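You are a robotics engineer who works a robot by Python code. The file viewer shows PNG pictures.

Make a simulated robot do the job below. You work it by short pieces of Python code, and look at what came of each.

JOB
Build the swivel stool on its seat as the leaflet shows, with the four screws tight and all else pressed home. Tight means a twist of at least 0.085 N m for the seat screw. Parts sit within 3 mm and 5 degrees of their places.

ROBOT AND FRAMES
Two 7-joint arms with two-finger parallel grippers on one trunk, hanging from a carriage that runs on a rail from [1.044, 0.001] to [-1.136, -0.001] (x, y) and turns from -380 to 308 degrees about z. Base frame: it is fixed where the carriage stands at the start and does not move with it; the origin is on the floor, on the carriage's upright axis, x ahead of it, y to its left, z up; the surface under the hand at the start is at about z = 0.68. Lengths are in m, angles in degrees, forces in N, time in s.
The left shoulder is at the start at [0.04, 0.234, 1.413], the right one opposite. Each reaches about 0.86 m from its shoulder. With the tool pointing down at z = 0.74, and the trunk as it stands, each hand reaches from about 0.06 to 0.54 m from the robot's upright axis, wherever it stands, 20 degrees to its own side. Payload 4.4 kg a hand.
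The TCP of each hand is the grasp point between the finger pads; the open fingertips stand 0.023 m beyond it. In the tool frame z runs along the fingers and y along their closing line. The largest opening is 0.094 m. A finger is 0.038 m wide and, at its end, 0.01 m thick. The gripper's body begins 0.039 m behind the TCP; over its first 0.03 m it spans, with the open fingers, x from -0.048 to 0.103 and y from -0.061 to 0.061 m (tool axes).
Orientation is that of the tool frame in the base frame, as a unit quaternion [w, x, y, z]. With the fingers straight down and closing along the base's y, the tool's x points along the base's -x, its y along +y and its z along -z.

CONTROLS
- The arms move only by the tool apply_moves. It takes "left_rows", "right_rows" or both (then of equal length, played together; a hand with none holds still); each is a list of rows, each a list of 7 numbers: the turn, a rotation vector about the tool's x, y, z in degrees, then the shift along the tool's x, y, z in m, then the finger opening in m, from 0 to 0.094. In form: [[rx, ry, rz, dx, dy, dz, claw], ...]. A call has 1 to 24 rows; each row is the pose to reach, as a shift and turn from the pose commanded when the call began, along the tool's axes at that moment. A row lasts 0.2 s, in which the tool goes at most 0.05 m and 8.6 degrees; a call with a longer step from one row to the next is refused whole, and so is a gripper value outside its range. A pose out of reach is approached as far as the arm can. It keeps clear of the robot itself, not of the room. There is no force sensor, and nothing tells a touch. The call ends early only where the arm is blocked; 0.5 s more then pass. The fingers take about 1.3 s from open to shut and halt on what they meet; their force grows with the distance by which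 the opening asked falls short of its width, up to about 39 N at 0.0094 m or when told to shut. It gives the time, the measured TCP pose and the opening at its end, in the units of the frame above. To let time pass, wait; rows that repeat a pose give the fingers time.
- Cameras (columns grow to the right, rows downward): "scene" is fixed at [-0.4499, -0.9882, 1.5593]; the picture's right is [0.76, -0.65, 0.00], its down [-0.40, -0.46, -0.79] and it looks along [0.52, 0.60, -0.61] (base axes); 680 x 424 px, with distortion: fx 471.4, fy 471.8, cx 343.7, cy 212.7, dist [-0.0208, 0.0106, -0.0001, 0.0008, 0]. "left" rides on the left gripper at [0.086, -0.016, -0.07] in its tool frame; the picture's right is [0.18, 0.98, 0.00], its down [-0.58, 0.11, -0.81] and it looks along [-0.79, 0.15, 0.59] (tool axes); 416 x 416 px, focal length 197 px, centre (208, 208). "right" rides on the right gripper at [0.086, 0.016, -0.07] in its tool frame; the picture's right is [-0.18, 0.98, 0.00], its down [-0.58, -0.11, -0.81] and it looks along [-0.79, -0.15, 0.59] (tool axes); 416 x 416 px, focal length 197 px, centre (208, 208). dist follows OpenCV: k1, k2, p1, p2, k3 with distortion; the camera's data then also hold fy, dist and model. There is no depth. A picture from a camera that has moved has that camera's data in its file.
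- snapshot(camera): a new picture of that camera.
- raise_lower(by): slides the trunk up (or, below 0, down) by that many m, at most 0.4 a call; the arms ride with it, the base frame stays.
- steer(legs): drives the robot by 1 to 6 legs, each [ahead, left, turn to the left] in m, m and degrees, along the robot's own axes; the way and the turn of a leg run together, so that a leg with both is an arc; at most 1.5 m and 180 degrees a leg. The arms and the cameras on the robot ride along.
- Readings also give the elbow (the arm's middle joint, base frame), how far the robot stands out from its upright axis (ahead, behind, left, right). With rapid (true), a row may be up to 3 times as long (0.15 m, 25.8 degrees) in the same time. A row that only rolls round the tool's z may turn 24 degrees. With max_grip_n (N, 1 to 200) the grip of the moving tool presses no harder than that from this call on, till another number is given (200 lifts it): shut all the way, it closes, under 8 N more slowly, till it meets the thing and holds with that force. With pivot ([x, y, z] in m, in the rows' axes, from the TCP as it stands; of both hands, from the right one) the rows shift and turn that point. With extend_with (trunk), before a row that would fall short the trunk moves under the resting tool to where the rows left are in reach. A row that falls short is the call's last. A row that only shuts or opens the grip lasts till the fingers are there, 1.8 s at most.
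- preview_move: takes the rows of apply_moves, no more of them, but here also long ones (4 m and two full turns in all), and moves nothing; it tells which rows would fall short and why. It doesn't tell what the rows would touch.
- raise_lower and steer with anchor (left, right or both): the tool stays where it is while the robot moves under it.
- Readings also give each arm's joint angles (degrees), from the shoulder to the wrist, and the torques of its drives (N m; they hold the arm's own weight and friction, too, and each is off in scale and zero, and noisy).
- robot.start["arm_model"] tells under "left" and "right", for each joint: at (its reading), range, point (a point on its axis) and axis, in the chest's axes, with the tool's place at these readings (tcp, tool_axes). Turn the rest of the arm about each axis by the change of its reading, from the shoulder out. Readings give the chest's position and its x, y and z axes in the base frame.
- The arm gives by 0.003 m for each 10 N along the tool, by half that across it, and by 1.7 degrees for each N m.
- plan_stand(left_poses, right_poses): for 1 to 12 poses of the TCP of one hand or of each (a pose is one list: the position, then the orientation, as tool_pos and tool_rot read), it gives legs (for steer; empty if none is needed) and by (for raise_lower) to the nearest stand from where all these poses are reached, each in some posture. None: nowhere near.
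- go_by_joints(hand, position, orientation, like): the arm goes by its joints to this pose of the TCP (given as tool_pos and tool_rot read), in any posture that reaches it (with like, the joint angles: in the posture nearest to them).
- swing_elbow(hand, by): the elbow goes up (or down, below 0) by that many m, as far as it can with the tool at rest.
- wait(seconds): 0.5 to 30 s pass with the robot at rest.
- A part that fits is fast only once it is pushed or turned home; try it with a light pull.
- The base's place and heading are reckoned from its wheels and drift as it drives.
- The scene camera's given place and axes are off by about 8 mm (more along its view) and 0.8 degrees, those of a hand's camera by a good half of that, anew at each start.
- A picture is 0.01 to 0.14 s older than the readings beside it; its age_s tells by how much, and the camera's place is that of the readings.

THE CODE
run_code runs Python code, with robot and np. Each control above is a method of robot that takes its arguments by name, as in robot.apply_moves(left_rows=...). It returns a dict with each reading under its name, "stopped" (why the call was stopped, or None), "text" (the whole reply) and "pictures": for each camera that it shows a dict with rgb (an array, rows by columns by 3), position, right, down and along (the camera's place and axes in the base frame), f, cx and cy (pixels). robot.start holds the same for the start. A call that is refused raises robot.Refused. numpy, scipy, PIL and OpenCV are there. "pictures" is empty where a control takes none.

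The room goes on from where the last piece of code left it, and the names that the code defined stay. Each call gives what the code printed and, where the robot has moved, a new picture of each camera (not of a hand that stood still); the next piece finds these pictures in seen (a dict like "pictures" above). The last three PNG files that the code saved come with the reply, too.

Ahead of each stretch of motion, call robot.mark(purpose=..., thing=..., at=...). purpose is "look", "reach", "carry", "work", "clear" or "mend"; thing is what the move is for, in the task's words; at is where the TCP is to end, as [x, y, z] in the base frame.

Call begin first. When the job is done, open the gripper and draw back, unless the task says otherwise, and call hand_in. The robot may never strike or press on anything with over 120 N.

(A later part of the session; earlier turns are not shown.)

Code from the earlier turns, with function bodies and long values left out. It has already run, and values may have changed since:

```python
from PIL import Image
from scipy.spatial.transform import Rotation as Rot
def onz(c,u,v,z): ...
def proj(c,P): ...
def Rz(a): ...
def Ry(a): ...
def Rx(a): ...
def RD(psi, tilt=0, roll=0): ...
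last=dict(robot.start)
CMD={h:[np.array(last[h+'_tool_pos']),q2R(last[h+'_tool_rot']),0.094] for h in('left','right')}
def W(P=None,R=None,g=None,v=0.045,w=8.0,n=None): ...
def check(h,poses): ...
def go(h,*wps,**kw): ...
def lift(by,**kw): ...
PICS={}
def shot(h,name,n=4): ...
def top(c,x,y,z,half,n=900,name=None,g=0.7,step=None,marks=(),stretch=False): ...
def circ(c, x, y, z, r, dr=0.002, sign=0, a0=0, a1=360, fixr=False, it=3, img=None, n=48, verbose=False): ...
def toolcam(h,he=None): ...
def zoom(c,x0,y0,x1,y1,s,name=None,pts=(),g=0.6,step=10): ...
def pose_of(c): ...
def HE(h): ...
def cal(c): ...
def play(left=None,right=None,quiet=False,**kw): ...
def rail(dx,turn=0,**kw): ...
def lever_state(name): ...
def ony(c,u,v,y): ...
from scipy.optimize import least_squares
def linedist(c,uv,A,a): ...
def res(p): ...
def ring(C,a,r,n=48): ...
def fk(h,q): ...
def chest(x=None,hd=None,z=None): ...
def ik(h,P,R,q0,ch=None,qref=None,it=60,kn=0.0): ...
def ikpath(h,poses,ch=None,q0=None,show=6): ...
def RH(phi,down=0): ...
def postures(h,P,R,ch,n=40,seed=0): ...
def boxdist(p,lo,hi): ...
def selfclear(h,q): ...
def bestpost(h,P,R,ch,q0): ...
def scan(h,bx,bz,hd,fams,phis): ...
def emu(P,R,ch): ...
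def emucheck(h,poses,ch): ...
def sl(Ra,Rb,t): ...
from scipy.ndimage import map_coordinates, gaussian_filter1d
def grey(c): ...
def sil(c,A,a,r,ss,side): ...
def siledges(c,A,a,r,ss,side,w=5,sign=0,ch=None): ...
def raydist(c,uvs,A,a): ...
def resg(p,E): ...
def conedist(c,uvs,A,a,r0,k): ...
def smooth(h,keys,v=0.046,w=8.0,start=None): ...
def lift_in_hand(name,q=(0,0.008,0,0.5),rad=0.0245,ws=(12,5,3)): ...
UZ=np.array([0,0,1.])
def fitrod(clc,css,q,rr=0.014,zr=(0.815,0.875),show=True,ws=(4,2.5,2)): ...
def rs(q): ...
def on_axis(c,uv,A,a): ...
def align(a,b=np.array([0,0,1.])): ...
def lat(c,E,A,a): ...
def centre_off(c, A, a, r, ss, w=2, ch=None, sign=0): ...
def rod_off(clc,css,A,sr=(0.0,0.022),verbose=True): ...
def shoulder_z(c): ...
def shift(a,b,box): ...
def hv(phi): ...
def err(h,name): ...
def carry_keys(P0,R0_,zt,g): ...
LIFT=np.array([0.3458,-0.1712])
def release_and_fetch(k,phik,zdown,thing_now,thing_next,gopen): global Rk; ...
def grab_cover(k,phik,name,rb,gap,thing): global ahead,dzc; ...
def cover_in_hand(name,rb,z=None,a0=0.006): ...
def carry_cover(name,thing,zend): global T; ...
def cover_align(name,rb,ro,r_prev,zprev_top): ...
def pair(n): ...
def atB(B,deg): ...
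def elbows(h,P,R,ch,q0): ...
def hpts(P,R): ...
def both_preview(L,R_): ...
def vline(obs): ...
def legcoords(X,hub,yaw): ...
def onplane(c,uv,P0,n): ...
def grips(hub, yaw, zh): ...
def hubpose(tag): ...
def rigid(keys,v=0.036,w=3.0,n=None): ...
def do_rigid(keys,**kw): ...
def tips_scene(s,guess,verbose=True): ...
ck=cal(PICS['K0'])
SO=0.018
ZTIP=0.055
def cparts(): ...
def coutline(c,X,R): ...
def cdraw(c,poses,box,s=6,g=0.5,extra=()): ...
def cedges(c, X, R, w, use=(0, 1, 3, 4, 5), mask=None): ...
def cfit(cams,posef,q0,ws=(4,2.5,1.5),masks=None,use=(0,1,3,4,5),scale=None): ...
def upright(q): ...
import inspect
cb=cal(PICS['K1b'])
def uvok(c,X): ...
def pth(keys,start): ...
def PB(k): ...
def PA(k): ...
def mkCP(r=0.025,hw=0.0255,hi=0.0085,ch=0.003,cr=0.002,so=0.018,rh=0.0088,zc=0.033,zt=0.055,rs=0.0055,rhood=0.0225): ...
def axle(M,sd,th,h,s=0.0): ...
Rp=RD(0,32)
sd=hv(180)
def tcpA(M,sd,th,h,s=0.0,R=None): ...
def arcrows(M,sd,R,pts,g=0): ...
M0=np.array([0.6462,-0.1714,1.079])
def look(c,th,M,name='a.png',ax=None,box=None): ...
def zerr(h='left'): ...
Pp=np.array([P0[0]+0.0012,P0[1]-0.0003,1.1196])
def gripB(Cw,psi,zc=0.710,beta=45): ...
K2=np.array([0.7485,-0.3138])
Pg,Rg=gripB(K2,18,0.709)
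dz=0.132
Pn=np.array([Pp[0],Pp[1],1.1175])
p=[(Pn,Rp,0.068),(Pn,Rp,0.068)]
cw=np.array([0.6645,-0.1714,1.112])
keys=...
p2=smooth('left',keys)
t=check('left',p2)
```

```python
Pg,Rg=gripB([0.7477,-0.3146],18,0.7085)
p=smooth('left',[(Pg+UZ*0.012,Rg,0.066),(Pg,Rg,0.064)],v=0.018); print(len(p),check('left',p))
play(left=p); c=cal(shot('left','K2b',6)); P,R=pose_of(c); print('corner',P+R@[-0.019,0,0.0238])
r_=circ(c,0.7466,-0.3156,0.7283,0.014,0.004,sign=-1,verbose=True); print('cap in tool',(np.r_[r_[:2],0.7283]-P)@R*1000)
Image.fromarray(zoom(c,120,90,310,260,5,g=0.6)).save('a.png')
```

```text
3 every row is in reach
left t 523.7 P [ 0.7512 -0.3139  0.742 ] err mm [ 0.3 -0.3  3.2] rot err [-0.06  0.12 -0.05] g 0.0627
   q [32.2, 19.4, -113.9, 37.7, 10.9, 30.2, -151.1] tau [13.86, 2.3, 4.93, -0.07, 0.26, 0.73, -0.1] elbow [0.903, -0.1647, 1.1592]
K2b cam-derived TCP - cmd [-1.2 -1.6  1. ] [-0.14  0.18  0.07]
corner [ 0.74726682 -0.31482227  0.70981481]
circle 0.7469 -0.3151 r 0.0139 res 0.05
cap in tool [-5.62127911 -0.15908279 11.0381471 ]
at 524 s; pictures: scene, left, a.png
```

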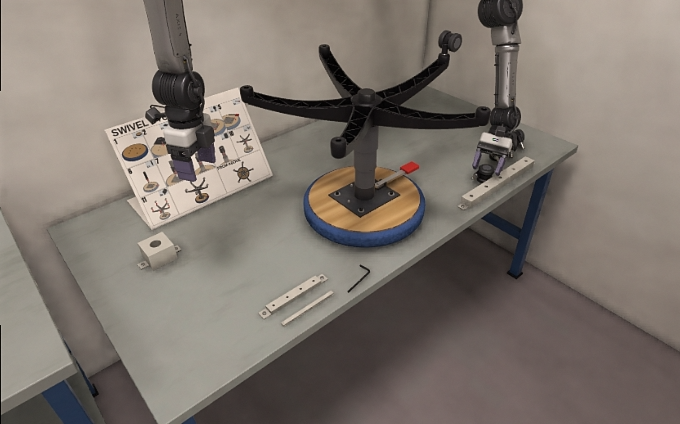

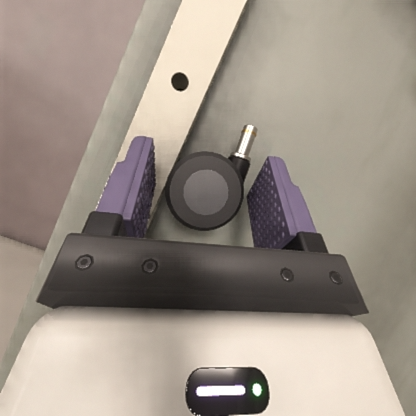

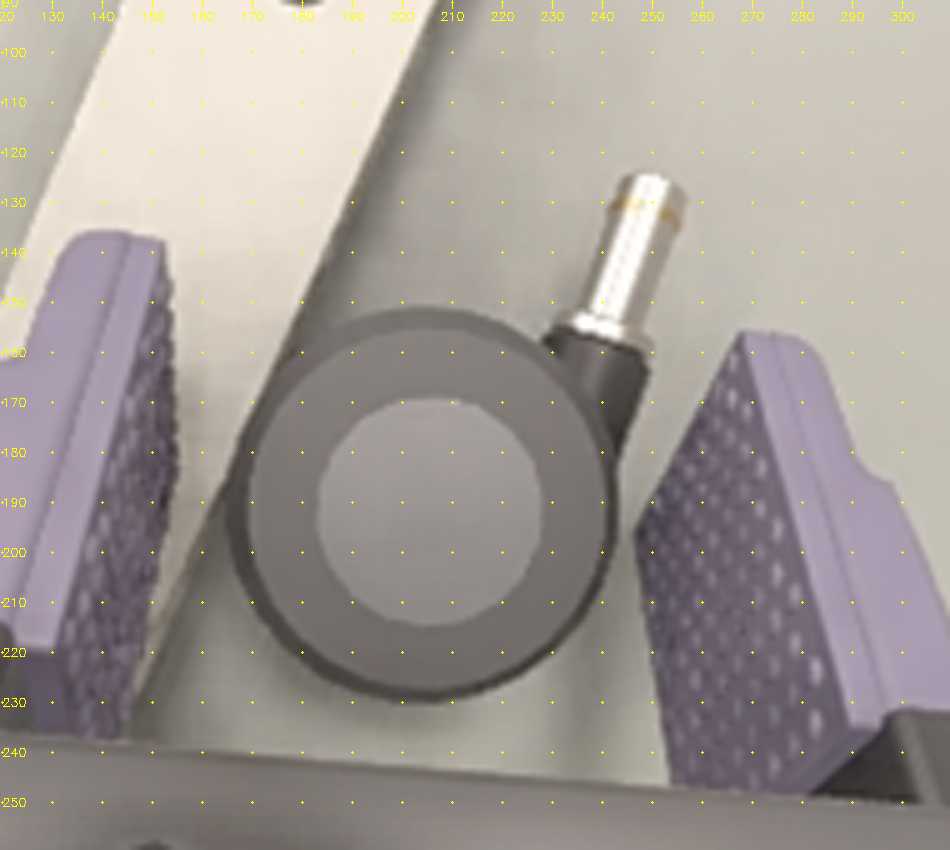

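```python
go('left',W(g=0.0,n=1))
c=cal(shot('left','K2c'))
if 0.044<last['left_gripper_width']<0.054:
    robot.mark(purpose='carry',thing='caster 2',at=[0.43,0.08,1.17])
    lift(0.15); CMD['left'][2]=0.0
    c2=cal(shot('left','K2d',6))
    Image.fromarray(np.hstack([zoom(c,140,90,290,250,5),zoom(c2,140,90,290,250,5)])).save('a.png')
```

```text
left t 524.9 P [ 0.7501 -0.315   0.7396] err mm [-0.8 -1.4  0.8] rot err [-0.12  0.11  0.1 ] g 0.0487
   q [32.1, 19.2, -113.9, 37.3, 10.8, 30.4, -150.9] tau [13.36, 2.84, 4.63, -0.32, 0.31, 0.78, -0.01] elbow [0.8981, -0.1634, 1.1548]
K2c cam-derived TCP - cmd [-1.9 -1.4  1. ] [-0.1   0.26  0.14]
t: 527.3
left_tool_pos: [0.7497, -0.3144, 0.8895]
left_tool_rot: [-0.379, -0.145, 0.912, -0.061]
left_gripper_width: 0.0487
left_joint angles: [32.3, 19.0, -114.9, 37.2, 12.2, 30.5, -151.5]
left_joint torques: [14.6, 2.61, 5.12, -0.4, 0.27, 0.72, 0.0]
left_elbow: [0.8977, -0.1654, 1.3072]
right_tool_pos: [-0.1112, -0.1293, 1.1713]
right_tool_rot: [0.002, 0.498, 0.867, -0.002]
right_gripper_width: 0.0659
right_joint angles: [21.4, 100.9, -110.0, 96.7, -23.8, 3.8, 89.3]
right_joint torques: [-1.66, 18.97, 0.22, -1.37, -0.06, -0.1, -0.02]
right_elbow: [-0.0593, -0.1131, 1.6584]
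trunk travel left (down, up): [-0.758, 0.012]
robot x, y, heading: [0.5362, 0.0022, -80.4]
stands out: [0.393, 0.094, 0.405, 0.713]
chest position: [0.5351, -0.0008, 1.6222]
chest axes: [[0.1653, -0.9862, 0.0], [0.9862, 0.1653, 0.0], [0.0, 0.0, 1.0]]
K2d cam-derived TCP - cmd [-1.6 -1.  -0.3] [ 0.09  0.16 -0.05]
at 527 s; pictures: scene, right, left, a.png
```

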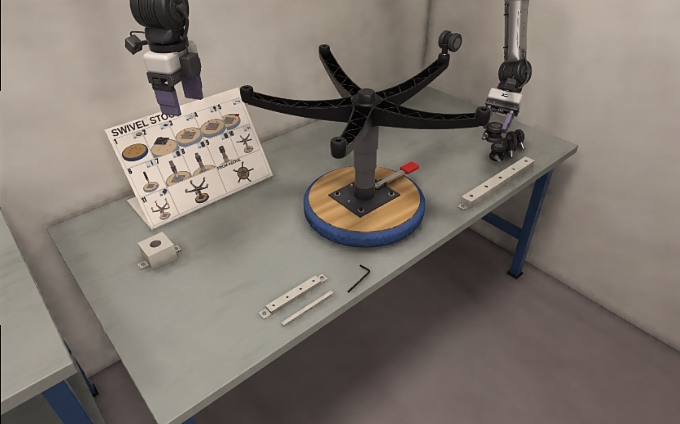

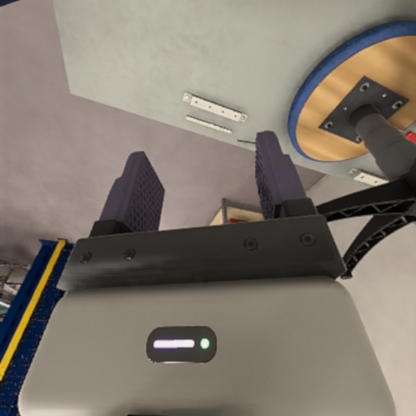

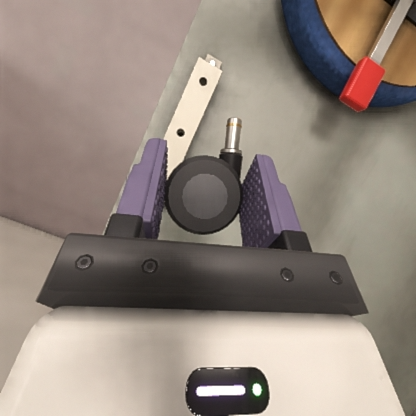

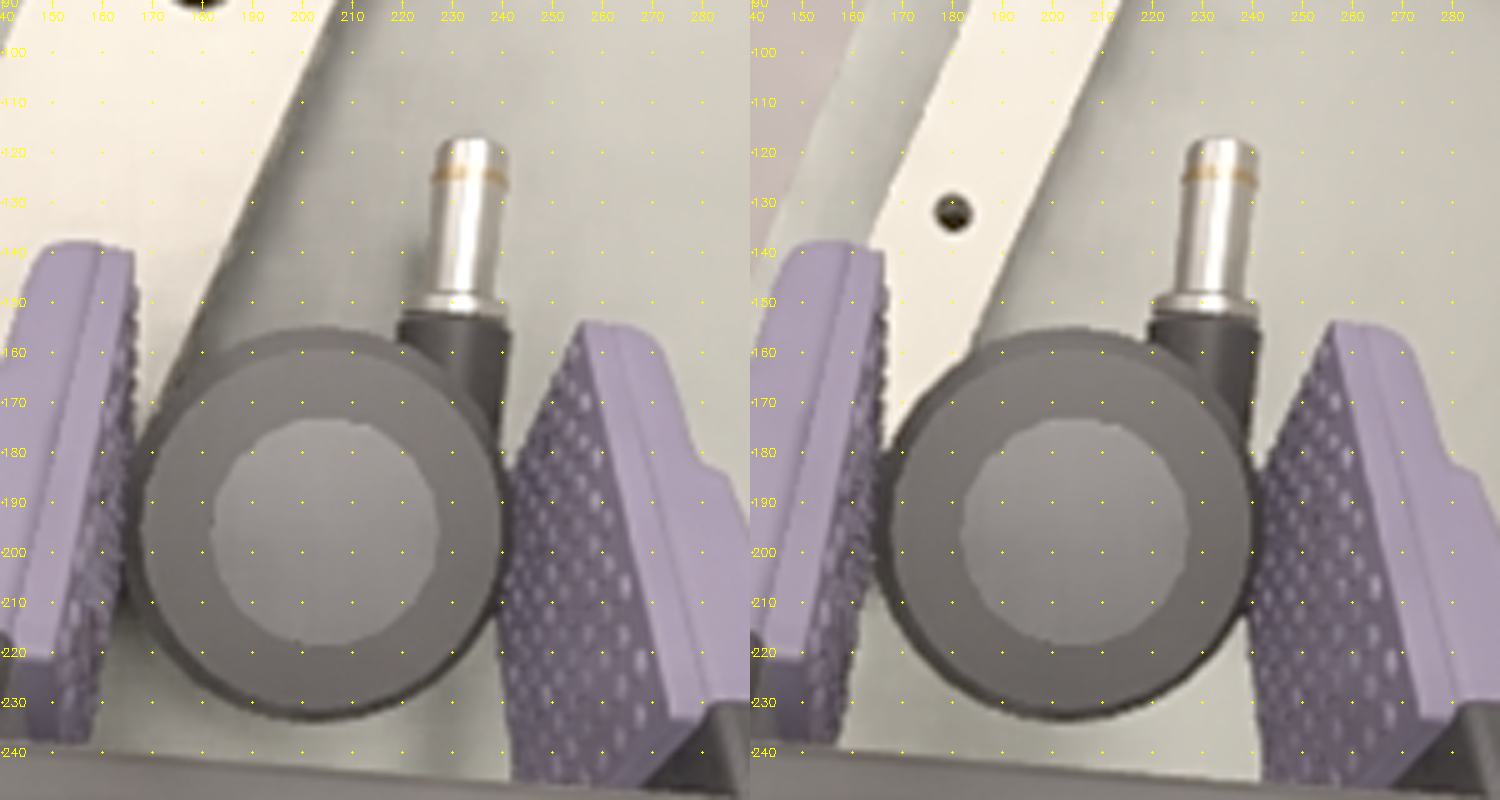

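```python
CW=0.0245; CP=mkCP(hw=0.0248,rh=0.0083,zc=0.0335,zt=0.055)
def inhandB(c,q):  # q: wheel centre in tool (mm), axle pitch about tool y (deg from nominal), axle yaw, theta
    P,R=pose_of(c); Rl=np.c_[[0,1,0],np.array([-1,0,1])/2**.5,np.array([1,0,1])/2**.5]
    return P+R@(np.array(q[:3])/1000),R@Rl@Rx(q[3])@Rz(q[4])@Ry(-q[5])
c2=cal(PICS['K2d'])
Rl=np.c_[[0,1,0],np.array([-1,0,1])/2**.5,np.array([1,0,1])/2**.5]; print(np.linalg.det(Rl))
P,R=pose_of(c2); tc=dict(toolcam('left',HE('left'))); 
zc=(P+R@np.array([-0.0056,0,0.011]))[2]
for dzz in(-0.002,0,0.002):
    X=onz(c2,204.5,196,zc+dzz); r_=circ(c2,X[0],X[1],zc+dzz,0.014,0.003,sign=-1); print(r_.round(5),((np.r_[r_[:2],zc+dzz]-P)@R*1000).round(1))
qB=np.array([-7.0-17.3,0,9.7+17.3,0,0,4.])
Image.fromarray(cdraw(c2,[inhandB(c2,qB)],(150,105,270,245),7)).save('a.png')
SK=[np.r_[LIFT[:2]+[0.0003,0]+0.300*hv(72*k)[:2],1.079] for k in range(5)]
DONE=[0]
def obst():
    O=[]
    for k in range(5):
        for r_ in np.linspace(0,0.3,21): O.append((*(LIFT[:2]+r_*hv(72*k)[:2]),1.025+0.015*(r_/0.3)**2,0.022))
        O.append((*SK[k][:2],1.064,0.021))
        if k in DONE: O.append((*(SK[k][:2]+[0.018,0]),1.113,0.036))
    for z in np.arange(0.75,1.05,0.02): O.append((*LIFT[:2],z,0.04))
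    return np.array(O)
def gaps(p,ch=None,held=None,q0=None):
    O=obst(); o=ikpath('left',p,ch,q0,show=0); out=[]
    for (P_,R_,_),(q,e,pts) in zip(p,o):
        S=[(x,0) for x in hpts(P_,R_)]+[(pts[3]+(pts[5]-pts[3])*t,0.055) for t in np.linspace(0,1,8)]+[(pts[5]+(P_-R_[:,2]*0.08-pts[5])*t,0.045) for t in(0.5,1)]
        if held is not None: A_=P_+R_@held; S+=[(A_,0.035),(A_-UZ*0.035,0.028)]
        X=np.array([s[0] for s in S]); r=np.array([s[1] for s in S])
        out.append((np.linalg.norm(X[:,None]-O[None,:,:3],axis=2)-r[:,None]-O[None,:,3]).min())
    return np.round(np.array(out)*1000).astype(int),o
AXB=qB[:3]/1000; RB=RD(90,45); Ph=axle(SK[1],sd,20,0.035)-RB@AXB; print(Ph)
keys=[(np.array([0.755,-0.33,1.06]),RD(35,-25),0),(np.array([0.69,-0.29,1.21]),RD(55,5),0),(np.array([0.54,-0.10,1.235]),RD(78,32),0),(Ph,RB,0)]
p=smooth('left',keys,v=0.045,w=8); print(len(p),check('left',p+[(axle(SK[1],sd,0,-0.03)-RB@AXB,RB,0)])); g_,o=gaps(p,held=AXB); print(g_,o[-1][0].round(0),o[-1][2][3])
```

```text
0.9999999999999999
[ 0.74798 -0.31465  0.01427  0.06158] [-8.9 -0.1 10.5]
[ 0.74789 -0.31494  0.01404  0.06046] [-7.4 -0.4  9.2]
[ 0.74781 -0.31523  0.01381  0.05934] [-5.9 -0.6  7.9]
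[0.43690846 0.07784238 1.17374865]
19 every row is in reach
[117  97  86  88  79  72  65  56  33   8   7  30  66  90 122 122  84  50  24] [  34.   -9. -125.  106.   72.  -68.  -64.] [ 0.71903839 -0.20076078  1.3083475 ]
at 527 s; pictures: scene, a.png
```

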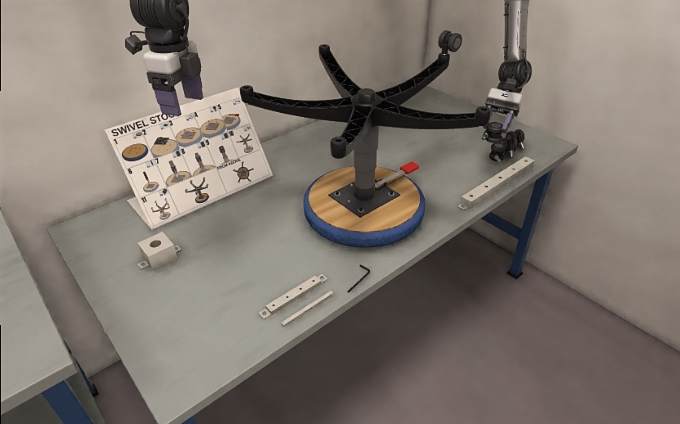

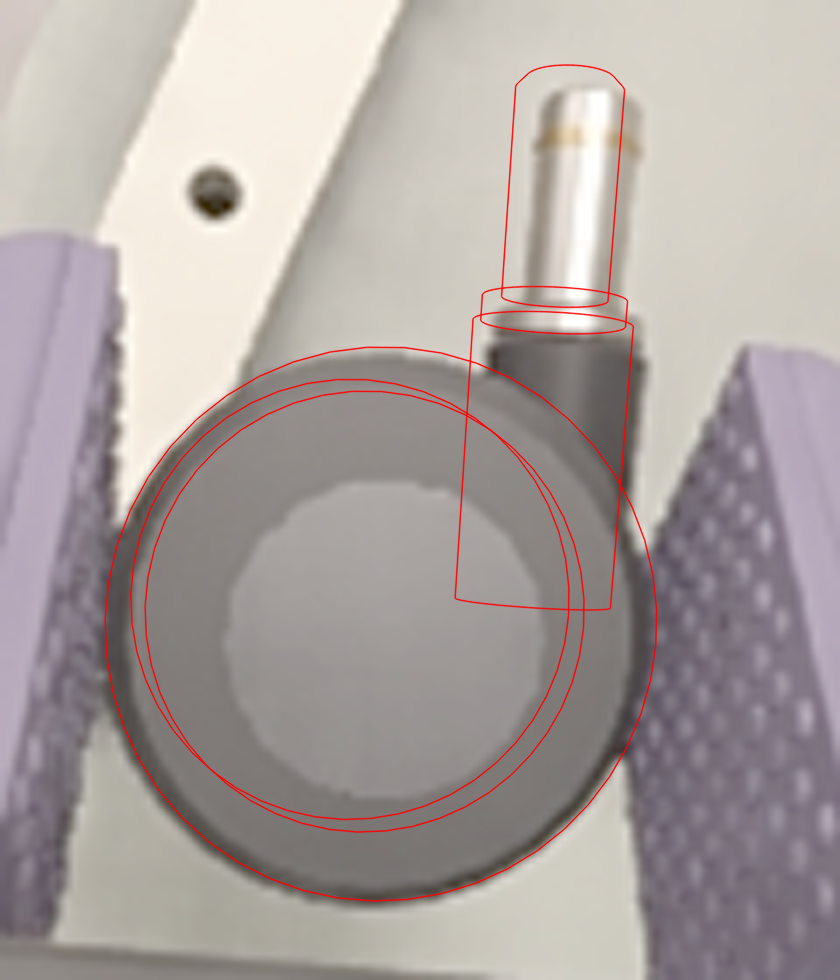

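```python
cB=cal(PICS['K2b'])
Image.fromarray(top(cB,0.72,-0.305,0.704,0.035,1000,g=0.6,marks=[(0.7469,-0.3151,0.025),(0.7469,-0.3151,0.0005)])).save('a.png')
print(circ(cB,0.7469,-0.3151,0.7245,0.025,0.002,sign=1,a0=-60,a1=120))
```

```text
[ 0.74697969 -0.31508809  0.02509277  0.04237071]
at 527 s; pictures: a.png
```

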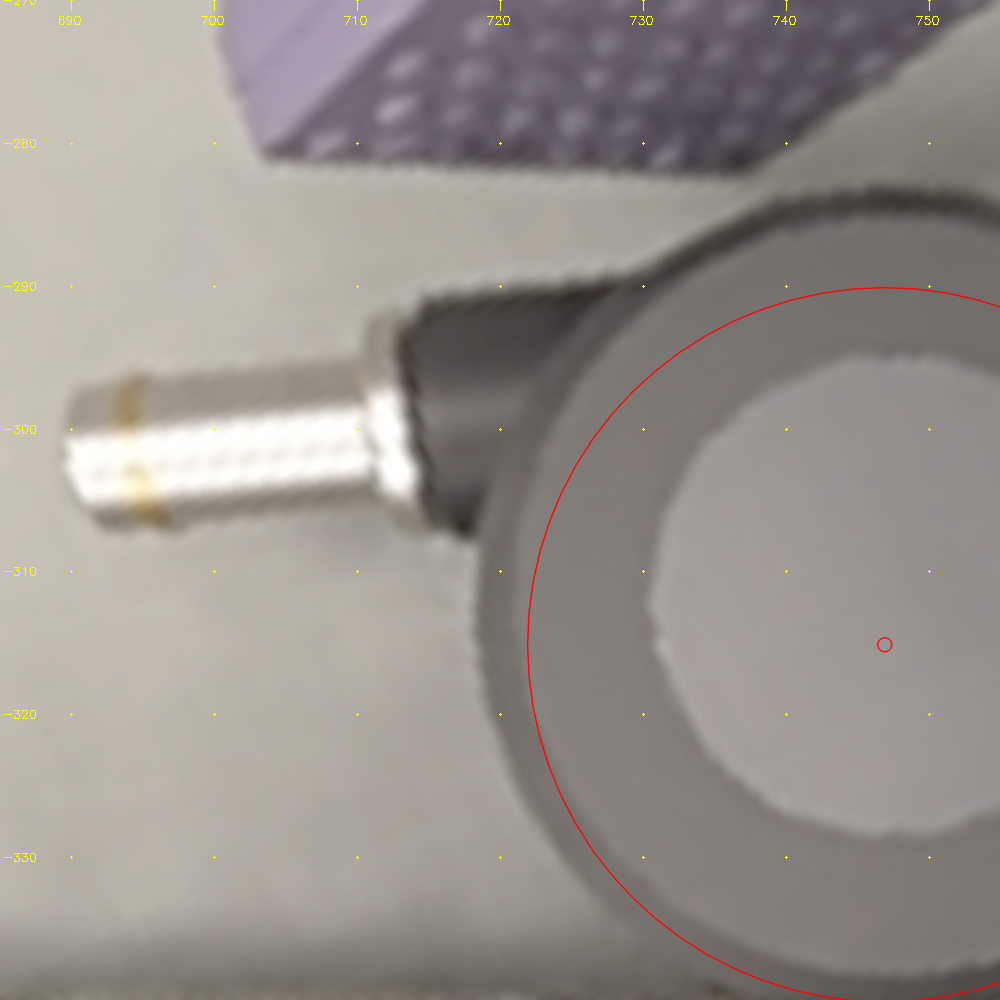

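```python
CP=mkCP(hw=0.0245,rh=0.0085,zc=0.034,zt=0.055,rs=0.00525)
def poseB(c,cap,pitch,yaw,th):
    P,R=pose_of(c); Rk=R@Rl@Rx(pitch)@Rz(yaw); return P+R@(np.array(cap)/1000)+Rk[:,1]*0.0245,Rk@Ry(-th)
cap=[-6.5,-0.5,8.4]
q=cfit([c2],lambda q:poseB(c2,cap,q[0],q[1],q[2]),[0,0,1],ws=(4,2.5,1.5),use=(3,4,5))
Xc,Rc_=poseB(c2,cap,*q); P,R=pose_of(c2); print('centre in tool',((Xc-P)@R*1000).round(1),'axle world',Rc_[:,1].round(3))
Image.fromarray(cdraw(c2,[(Xc,Rc_)],(150,105,270,245),7)).save('a.png')
AXB=(Xc-P)@R
Ph=axle(SK[1],sd,20,0.035)-RB@AXB
keys=[(np.array([0.75,-0.345,1.07]),RD(35,-25),0),(np.array([0.665,-0.32,1.22]),RD(55,5),0),(np.array([0.52,-0.12,1.245]),RD(78,32),0),(Ph,RB,0)]
p=smooth('left',keys,v=0.045,w=8); print(len(p),check('left',p+[(axle(SK[1],sd,0,-0.03)-RB@AXB,RB,0)])); g_,o=gaps(p,held=AXB); print(g_,o[-1][0].round(0),o[-1][2][3])
```

```text
fit [-1.98 -1.71  1.47] n 74 median px 0.21
centre in tool [-24.4   0.2  25.1] axle world [ 0.021  0.038 -0.999]
20 every row is in reach
[118 101  94  99  90  90  86  81  71  52  40  44  64  92 112 139 122  85  51  24] [  39.  -14. -131.  105.   76.  -60.  -62.] [ 0.69741878 -0.228078    1.33227723]
at 527 s; pictures: scene, a.png
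```

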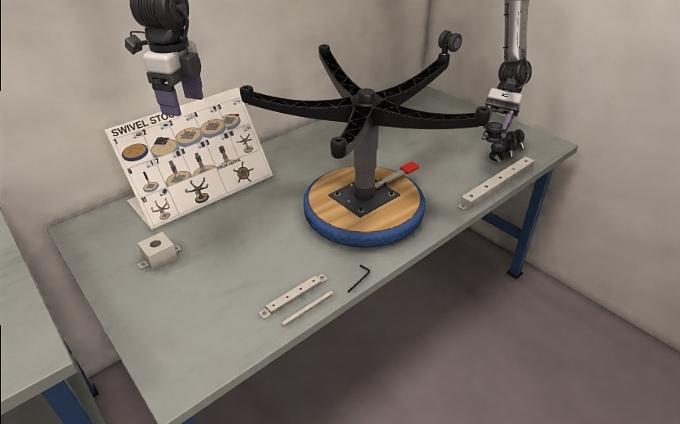

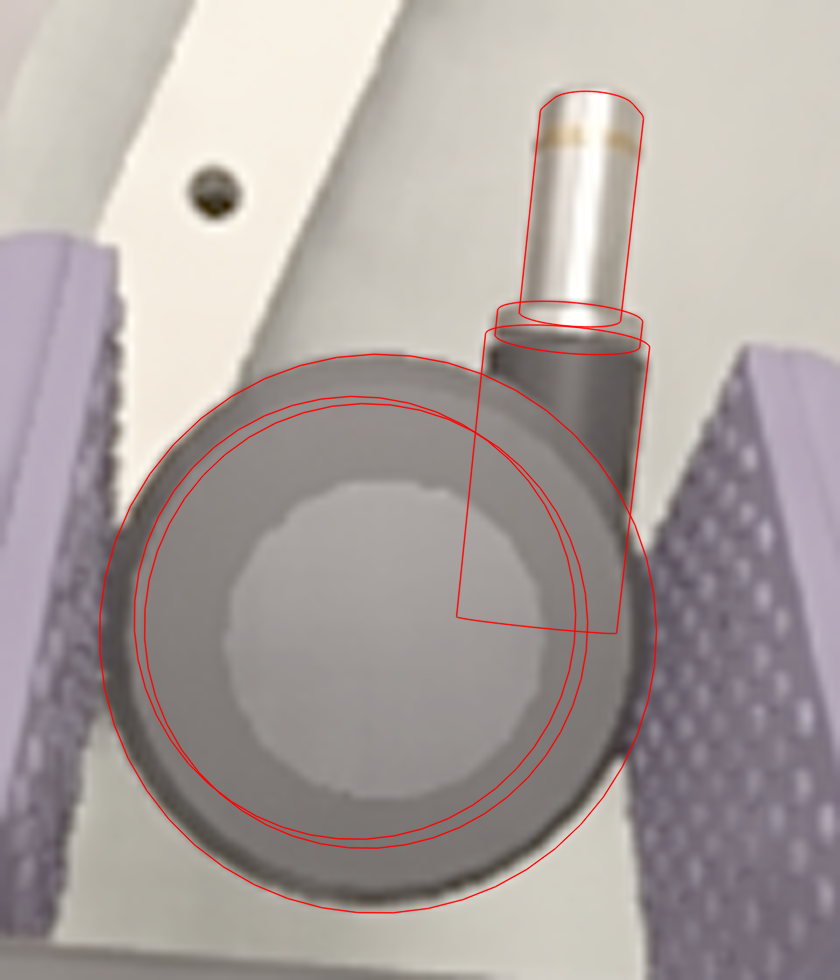

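```python
robot.mark(purpose='carry',thing='caster 2',at=list(map(float,Ph)))
play(left=p); c=cal(shot('left','K2e',6))
Image.fromarray(cdraw(c,[poseB(c,cap,*q)],(110,30,290,250),5,g=0.45,extra=[ring(SK[1],UZ,0.0065),ring(SK[1],UZ,0.0142)])).save('a.png')
```

```text
left t 531.8 P [0.4414 0.0781 1.1739] err mm [ 4.3 -1.   1.6] rot err [-0.28  0.3   0.12] g 0.0485
   q [33.1, -8.2, -124.2, 106.5, 70.5, -69.2, -64.5] tau [4.7, -8.29, 6.89, 6.07, 0.78, 0.47, -0.11] elbow [0.728, -0.1964, 1.3067]
K2e cam-derived TCP - cmd [ 2.2 -1.2  0.1] [-0.44  0.34  0.18]
at 532 s; pictures: scene, left, a.png
```

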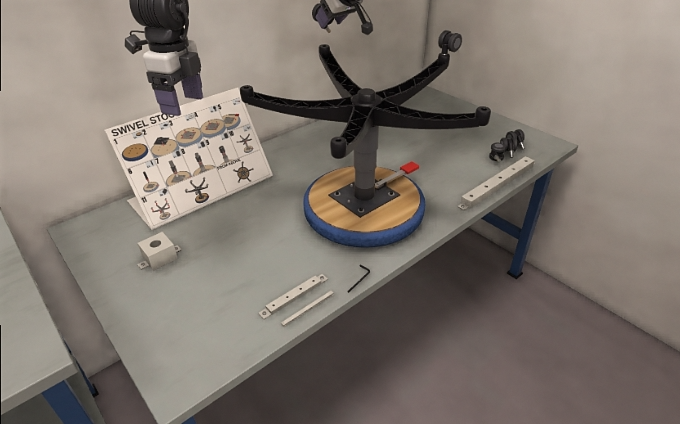

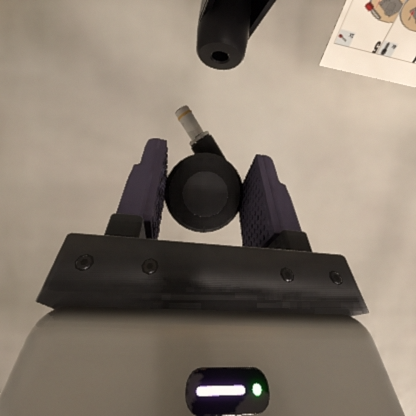

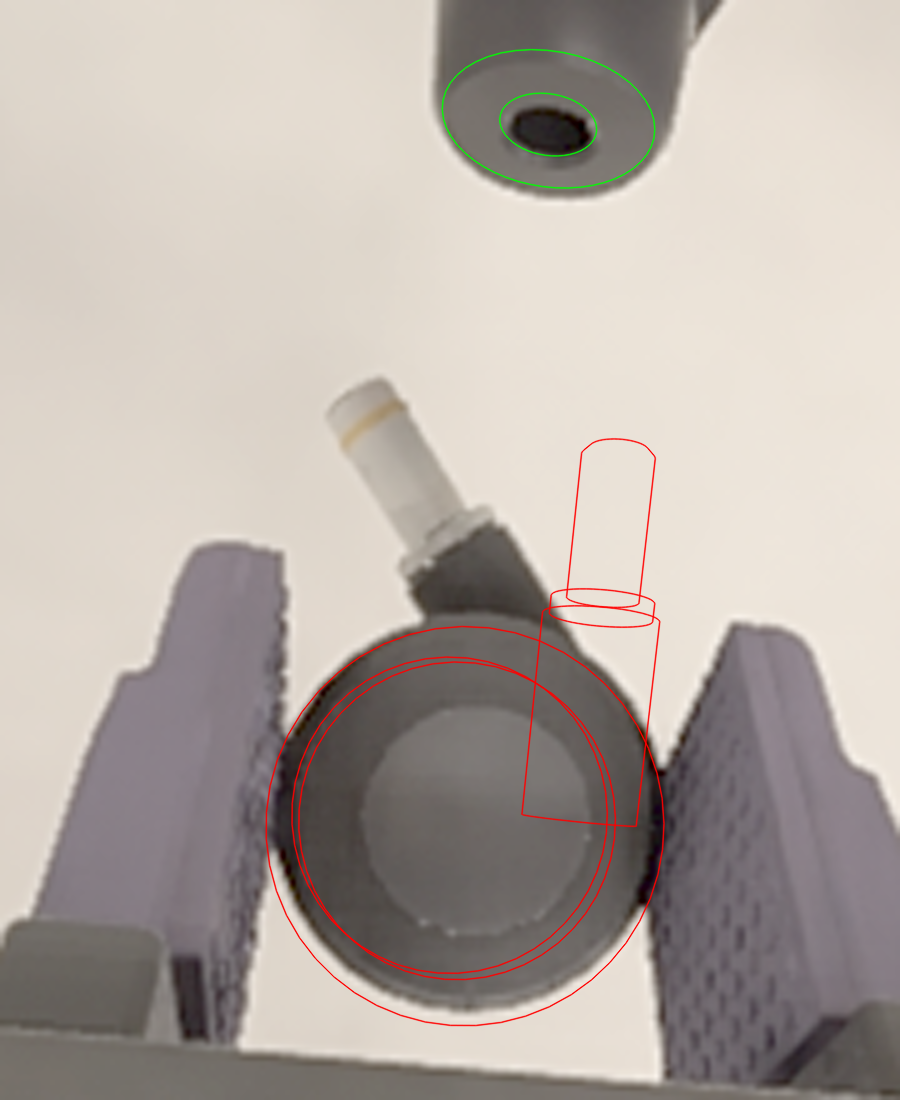

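```python
def mkCP2():
    L=mkCP(hw=0.0245,rh=0.0085,zc=0.034,zt=0.055,rs=0.00525); th=np.linspace(0,2*np.pi,48,endpoint=False)
    ry=lambda rr,y:np.c_[rr*np.cos(th),np.full(48,y),rr*np.sin(th)]
    for i,s in enumerate((-1,1)): L[i]=np.vstack([ry(0.022,s*0.0085),ry(0.025,s*0.012),ry(0.025,s*0.0202),ry(0.022,s*0.0240)])
    return L
CP=mkCP2()
def edgepts(c,X,N,w,sign=0):
    I=grey(c); ts=np.arange(-w,w+0.01,0.1); U=proj(c,X); n=proj(c,X+N*0.0005)-U; n/=np.linalg.norm(n,axis=1)[:,None]; out=[]
    for i,(u,m) in enumerate(zip(U,n)):
        g=gaussian_filter1d(map_coordinates(I,[u[1]+ts*m[1],u[0]+ts*m[0]],order=3,mode='nearest',prefilter=False),4,order=1); g=np.abs(g) if sign==0 else g*sign; k=g.argmax()
        if 0<k<len(ts)-1 and g[k]>0.0004: out.append((i,m,u+ts[k]*m))
    return out
TH=np.linspace(0,2*np.pi,48,endpoint=False); CAPN=np.c_[np.cos(TH),0*TH,np.sin(TH)]; CAPP=CAPN*0.0139+[0,-0.0245,0]
def fitB(c,q0,ws=(4,2.5,1.5,1.2)):
    q=np.array(q0,float); pf=lambda q:poseB(c,q[:3],*q[3:])
    for w in ws:
        X,R=pf(q); cu=proj(c,(X+R@[0,-0.02,0])[None])[0]
        E=cedges(c,X,R,w,(0,3,4,5),mask=lambda u:abs(u[1]-cu[1])<24)
        E+=[(CAPP[i],m,u,9) for i,m,u in edgepts(c,X+CAPP@R.T,CAPN@R.T,w,-1)]
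        def rs(q):
            X,R=pf(q); return np.r_[((proj(c,X+np.array([e[0] for e in E])@R.T)-np.array([e[2] for e in E]))*np.array([e[1] for e in E])).sum(1),0.1*q[4]]
        r=least_squares(rs,q,loss='cauchy',f_scale=0.4); q=r.x
    print('fit',q.round(2),'n',len(r.fun),'median px',np.median(np.abs(r.fun)).round(2)); return q
for nm,q0 in[('K2b',[-5.6,-0.2,11,0,0,-13]),('K2d',[-7,-0.5,9,-2,-1.7,1.5]),('K2e',[-6.5,-0.5,9.5,0,0,42])]:
    c=cal(PICS[nm]); q=fitB(c,q0); X,R=poseB(c,q[:3],*q[3:]); print(nm,'axle',R[:,1].round(3),'centre',X.round(4),'tip',(X+R@[SO,0,ZTIP]).round(4))
q2=q
def fitM(c,M,free=True):
    M=np.array(M,float); N=np.c_[np.cos(TH),np.sin(TH),0*TH]
    for w in(3,2,1.2):
        v=M-c['position']; v[2]=0; v/=np.linalg.norm(v); far=N@v>0.35
        E=[(N[far][i]*0.0142,m,u) for i,m,u in edgepts(c,M+N[far]*0.0142,N[far],w,1)]
        s_=np.cross(UZ,v); S=np.array([s*s_*0.0162-UZ*z for s in(-1,1) for z in np.linspace(0.004,0.012,6)]); SN=np.array([s*s_ for s in(-1,1) for z in range(6)])
        # tangent points as seen from the camera
        d=np.linalg.norm((M-c['position'])[:2]); a=0.0162/d; S=S*[np.sqrt(1-a*a),np.sqrt(1-a*a),1]-v*0.0162*a
        E+=[(S[i],m,u) for i,m,u in edgepts(c,M+S,SN,w,1)]
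        f=lambda x:np.r_[((proj(c,x/1000+np.array([e[0] for e in E]))-np.array([e[2] for e in E]))*np.array([e[1] for e in E])).sum(1),(x[2]-M[2]*1000)*(0 if free else 30)]
        r=least_squares(f,M*1000,loss='cauchy',f_scale=0.4); M=r.x/1000
    print('mouth',M.round(4),'n',len(E),'res',np.median(np.abs(r.fun)).round(2)); return M
for nm in('K1f','K1g','K1j','K1k'): fitM(cal(PICS[nm]),M0); fitM(cal(PICS[nm]),M0,False)
c=cal(PICS['K2e']); M1=fitM(c,SK[1]); M1z=fitM(c,SK[1],False); print(SK[1])
Image.fromarray(cdraw(c,[poseB(c,q[:3],*q[3:])],(150,30,270,240),5,g=0.45,extra=[ring(M1,UZ,0.0065),ring(M1,UZ,0.0142)])).save('a.png')
cs=cal(shot('scene','sK2e',10)); u=proj(cs,M1[None])[0].round().astype(int)
Image.fromarray(np.hstack([cdraw(cs,[poseB(c,q[:3],*q[3:])],(u[0]-22,0,u[0]+22,60),14,extra=[ring(M1z,UZ,0.0055),ring(M1z,UZ,0.0145)]),cdraw(cs,[],(u[0]-22,0,u[0]+22,60),14)])).save('b.png')
```

```text
fit [ -5.    -0.23  10.61  -1.52   0.29 -13.09] n 165 median px 0.19
K2b axle [ 0.025  0.002 -1.   ] centre [ 0.7474 -0.3151  0.7045] tip [ 0.6911 -0.3018  0.7032]
fit [-6.32 -0.55  8.42 -1.75 -0.85  0.93] n 169 median px 0.2
K2d axle [ 0.022  0.022 -1.   ] centre [ 0.7483 -0.3146  0.8531] tip [ 0.6904 -0.3155  0.8518]
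fit [-5.41  0.07  9.1  -0.17 -2.05 40.  ] n 175 median px 0.2
K2e axle [-0.038  0.999 -0.002] centre [0.4393 0.1141 1.1707] tip [0.4605 0.1148 1.1169]
mouth [ 0.644  -0.1715  1.0806] n 31 res 0.07
mouth [ 0.6466 -0.1712  1.079 ] n 31 res 0.09
mouth [ 0.6445 -0.1711  1.0816] n 27 res 0.14
mouth [ 0.6418 -0.1715  1.079 ] n 23 res 0.27
mouth [ 0.6436 -0.1719  1.0806] n 28 res 0.11
mouth [ 0.6463 -0.1716  1.079 ] n 27 res 0.35
mouth [ 0.6446 -0.1721  1.0802] n 22 res 0.25
mouth [ 0.6446 -0.1722  1.079 ] n 22 res 0.33
mouth [0.4385 0.1126 1.0812] n 31 res 0.1
mouth [0.4381 0.1169 1.079 ] n 31 res 0.14
[0.4388051  0.11411695 1.079     ]
at 532 s; pictures: a.png, b.png
```

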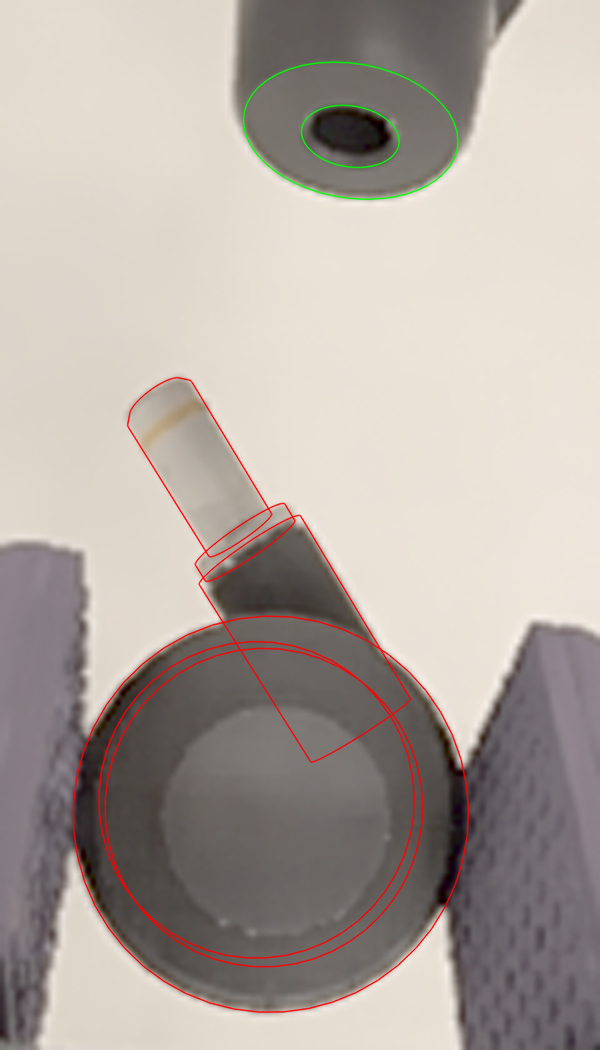

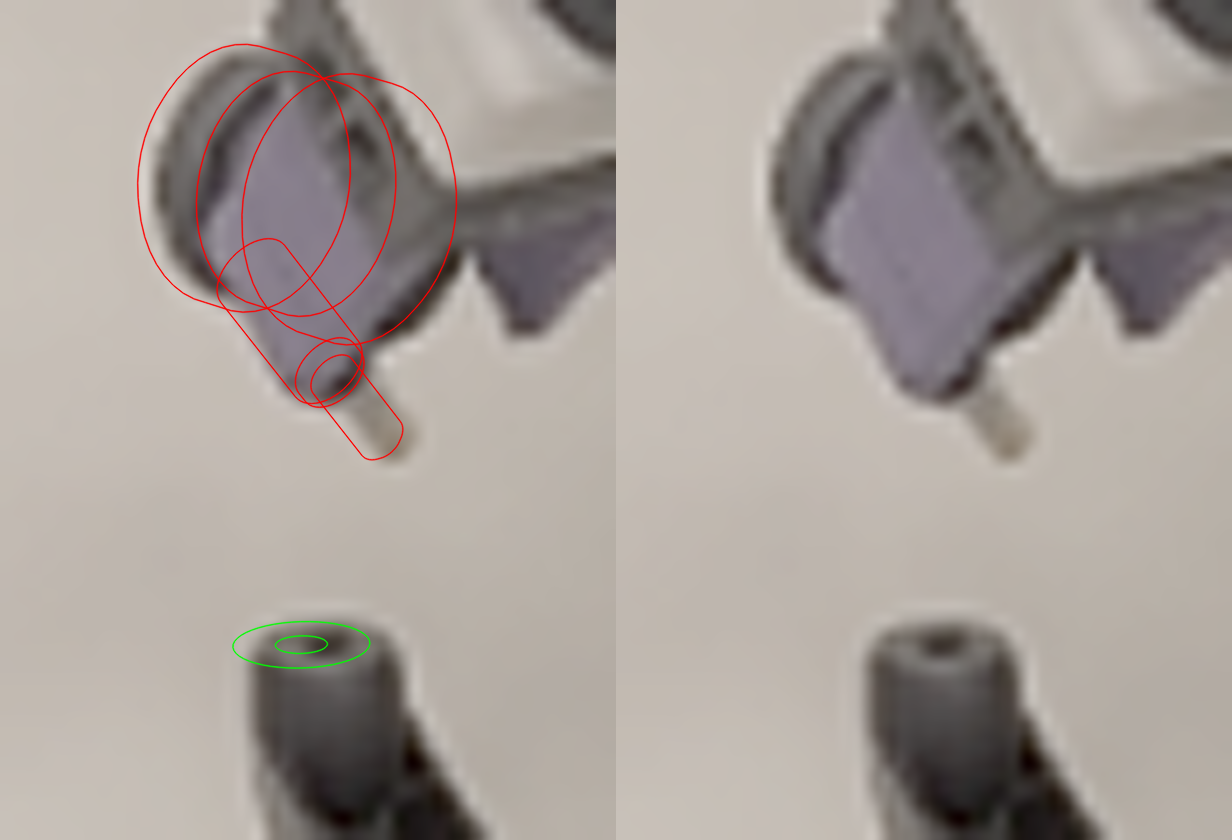

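```python
src=inspect.getsource(fitM).replace('0.0162','0.0165').replace('0.0142','0.01445'); exec(src)
c=cal(PICS['K2e']); P,R=pose_of(c); X,Rk=poseB(c,q2[:3],*q2[3:]); AX=(X-P)@R; print(AX*1000)
OFF=P-CMD['left'][0]; print(OFF*1000); M1=np.array([0.4384,0.1143,1.080])
Rq=Rot.from_matrix(R@CMD['left'][1].T).as_matrix(); RB2=RD(88.5,46.2)
OFF=OFF+(Rq@RB2-RB2)@AX
p=smooth('left',[(x[0],RB2,0) for x in arcrows(M1,sd,RB2,[(40,14,0),(40,5,0.3)])],v=0.014)+arcrows(M1,sd,RB2,[(41,1.5,0.6),(43,-0.5,1.2)])
print(len(p),check('left',p)); robot.mark(purpose='carry',thing='caster 2',at=list(map(float,p[-1][0])))
play(left=p)
def lookB(nm,q0,M,free=True):
    c=cal(shot('left',nm,6)); q=fitB(c,q0,ws=(3,2,1.2)); X,Rk=poseB(c,q[:3],*q[3:]); Mf=fitM(c,M); 
    print('tip-M',((X+Rk@[SO,0,ZTIP]-M)*1000).round(1),'tip-Mfit',((X+Rk@[SO,0,ZTIP]-Mf)*1000).round(1),'axle',Rk[:,1].round(3))
    u=proj(c,M[None])[0].round().astype(int); box=(u[0]-35,max(0,u[1]-25),u[0]+45,max(0,u[1]-25)+85)
    Image.fromarray(np.hstack([cdraw(c,[(X,Rk)],box,10,g=0.4,extra=[ring(M,UZ,0.0065),ring(M,UZ,0.01445)]),zoom(c,*box,10,g=0.4,step=5)])).save('a.png'); return q
q2b=lookB('K2f',[*q2[:5],43],M1)
```

```text
[-22.77525444   0.94656703  26.36157369]
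[3.19602242 0.31224214 1.07651721]
6 every row is in reach
left t 533.4 P [0.4144 0.0792 1.1338] err mm [2.2 0.  0.9] rot err [-0.17  0.29  0.21] g 0.0485
   q [27.3, -9.7, -122.4, 94.7, 71.8, -70.6, -74.7] tau [3.59, -10.29, 5.73, 5.7, 0.81, 0.43, 0.0] elbow [0.7116, -0.1634, 1.2884]
K2f cam-derived TCP - cmd [2.4 0.5 0.9] [-0.27  0.23  0.2 ]
fit [-5.74 -0.52  8.96 -0.33 -2.25 44.99] n 173 median px 0.19
mouth [0.439  0.1168 1.0818] n 23 res 0.33
tip-M [1.8 3.  0.5] tip-Mfit [ 1.2  0.4 -1.3] axle [-0.017  1.     0.024]
at 533 s; pictures: scene, left, a.png
```

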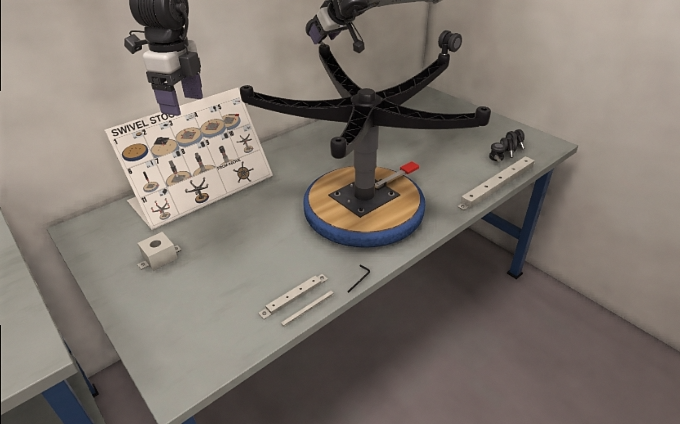

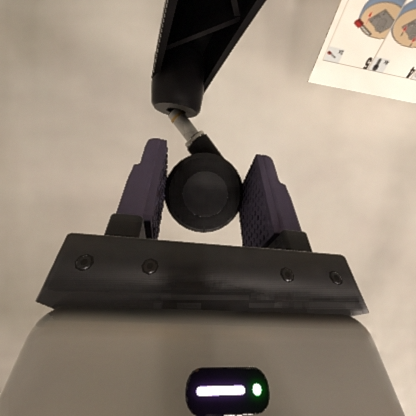

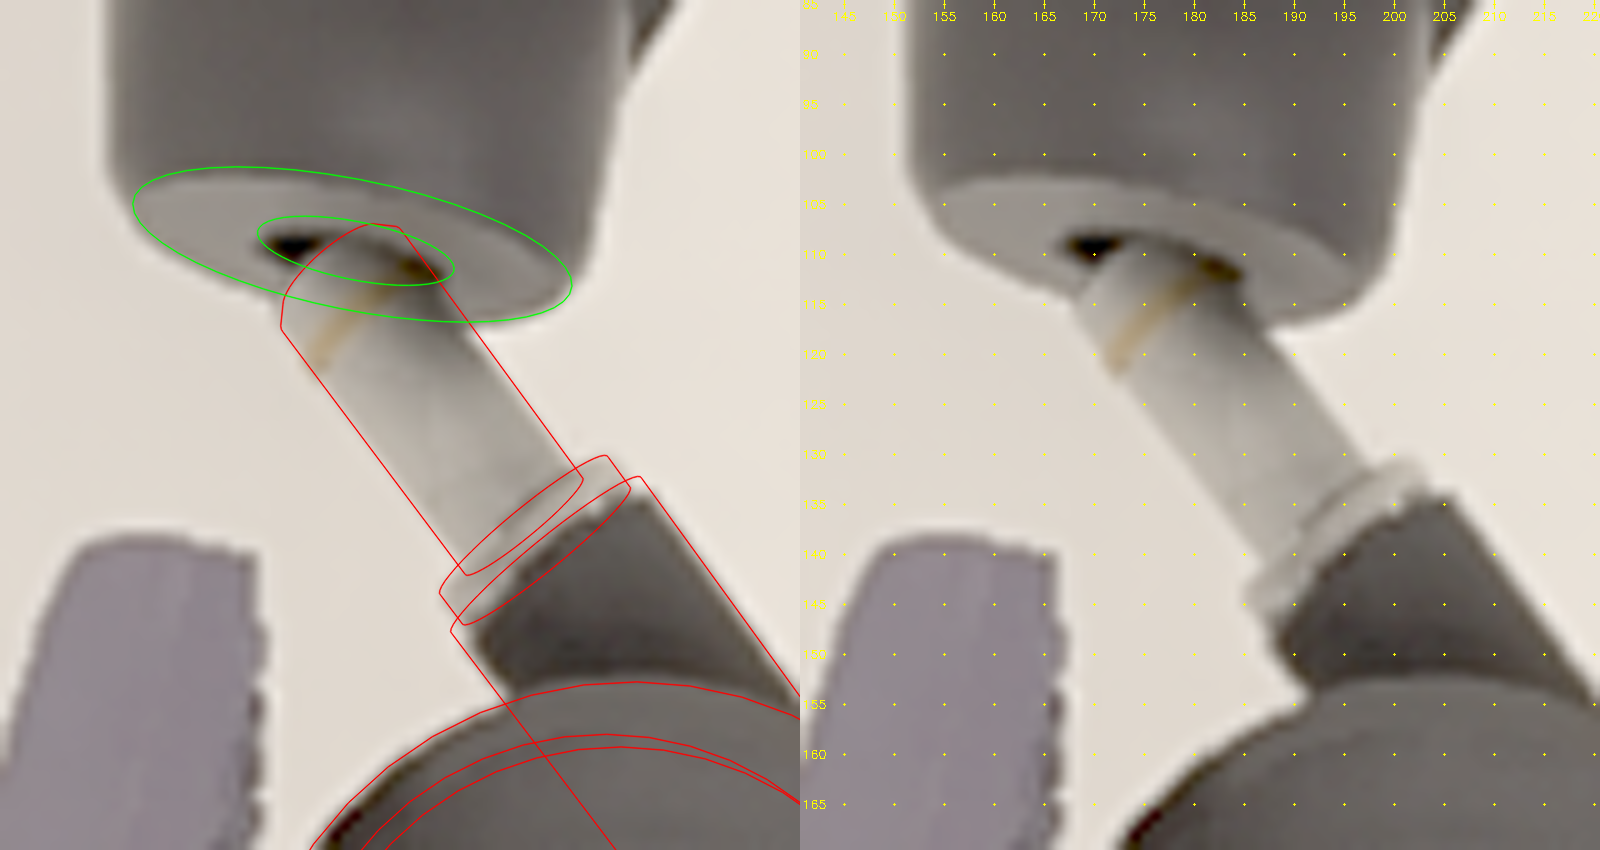

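```python
c=cal(PICS['K2f']); P,R=pose_of(c); X,Rk=poseB(c,q2b[:3],*q2b[3:]); AX=(X-P)@RB2; OFF=P-CMD['left'][0]
M1=np.array([0.4386,0.1153,1.0805]); print('axle-M',((X-M1)*1000).round(1),OFF*1000)
p=arcrows(M1,sd,RB2,[(44,-1.8,2.0),(40,-2.4,2.0),(34,-2.7,1.7),(27,-3.1,1.3),(19,-3.7,0.8)])
print(((p[0][0]-CMD['left'][0])*1000).round(1),check('left',p)); robot.mark(purpose='work',thing='caster 2',at=list(map(float,p[-1][0])))
play(left=p); q2c=lookB('K2g',[*q2b[:5],21],M1)
```

```text
axle-M [-24.3   0.3  51.7] [1.74335586 1.49100822 0.78723444]
[ 1.1 -0.3 -1.4] every row is in reach
left t 534.6 P [0.4378 0.0779 1.1369] err mm [ 1.4 -1.   1.5] rot err [-0.43  0.25  0.11] g 0.0485
   q [28.6, -6.6, -122.9, 99.1, 70.5, -70.4, -73.3] tau [3.65, -9.39, 5.76, 6.31, 1.26, 0.45, -0.12] elbow [0.7326, -0.1702, 1.2913]
K2g cam-derived TCP - cmd [ 1.4 -0.2  0.6] [-0.54  0.23  0.24]
fit [-5.65 -0.46  9.36 -1.23 -2.01 19.77] n 147 median px 0.18
mouth [0.4386 0.1153 1.0803] n 30 res 0.24
tip-M [ 0.6  1.3 -3.4] tip-Mfit [ 0.6  1.4 -3.1] axle [-0.011  0.999  0.035]
at 535 s; pictures: scene, left, a.png
```

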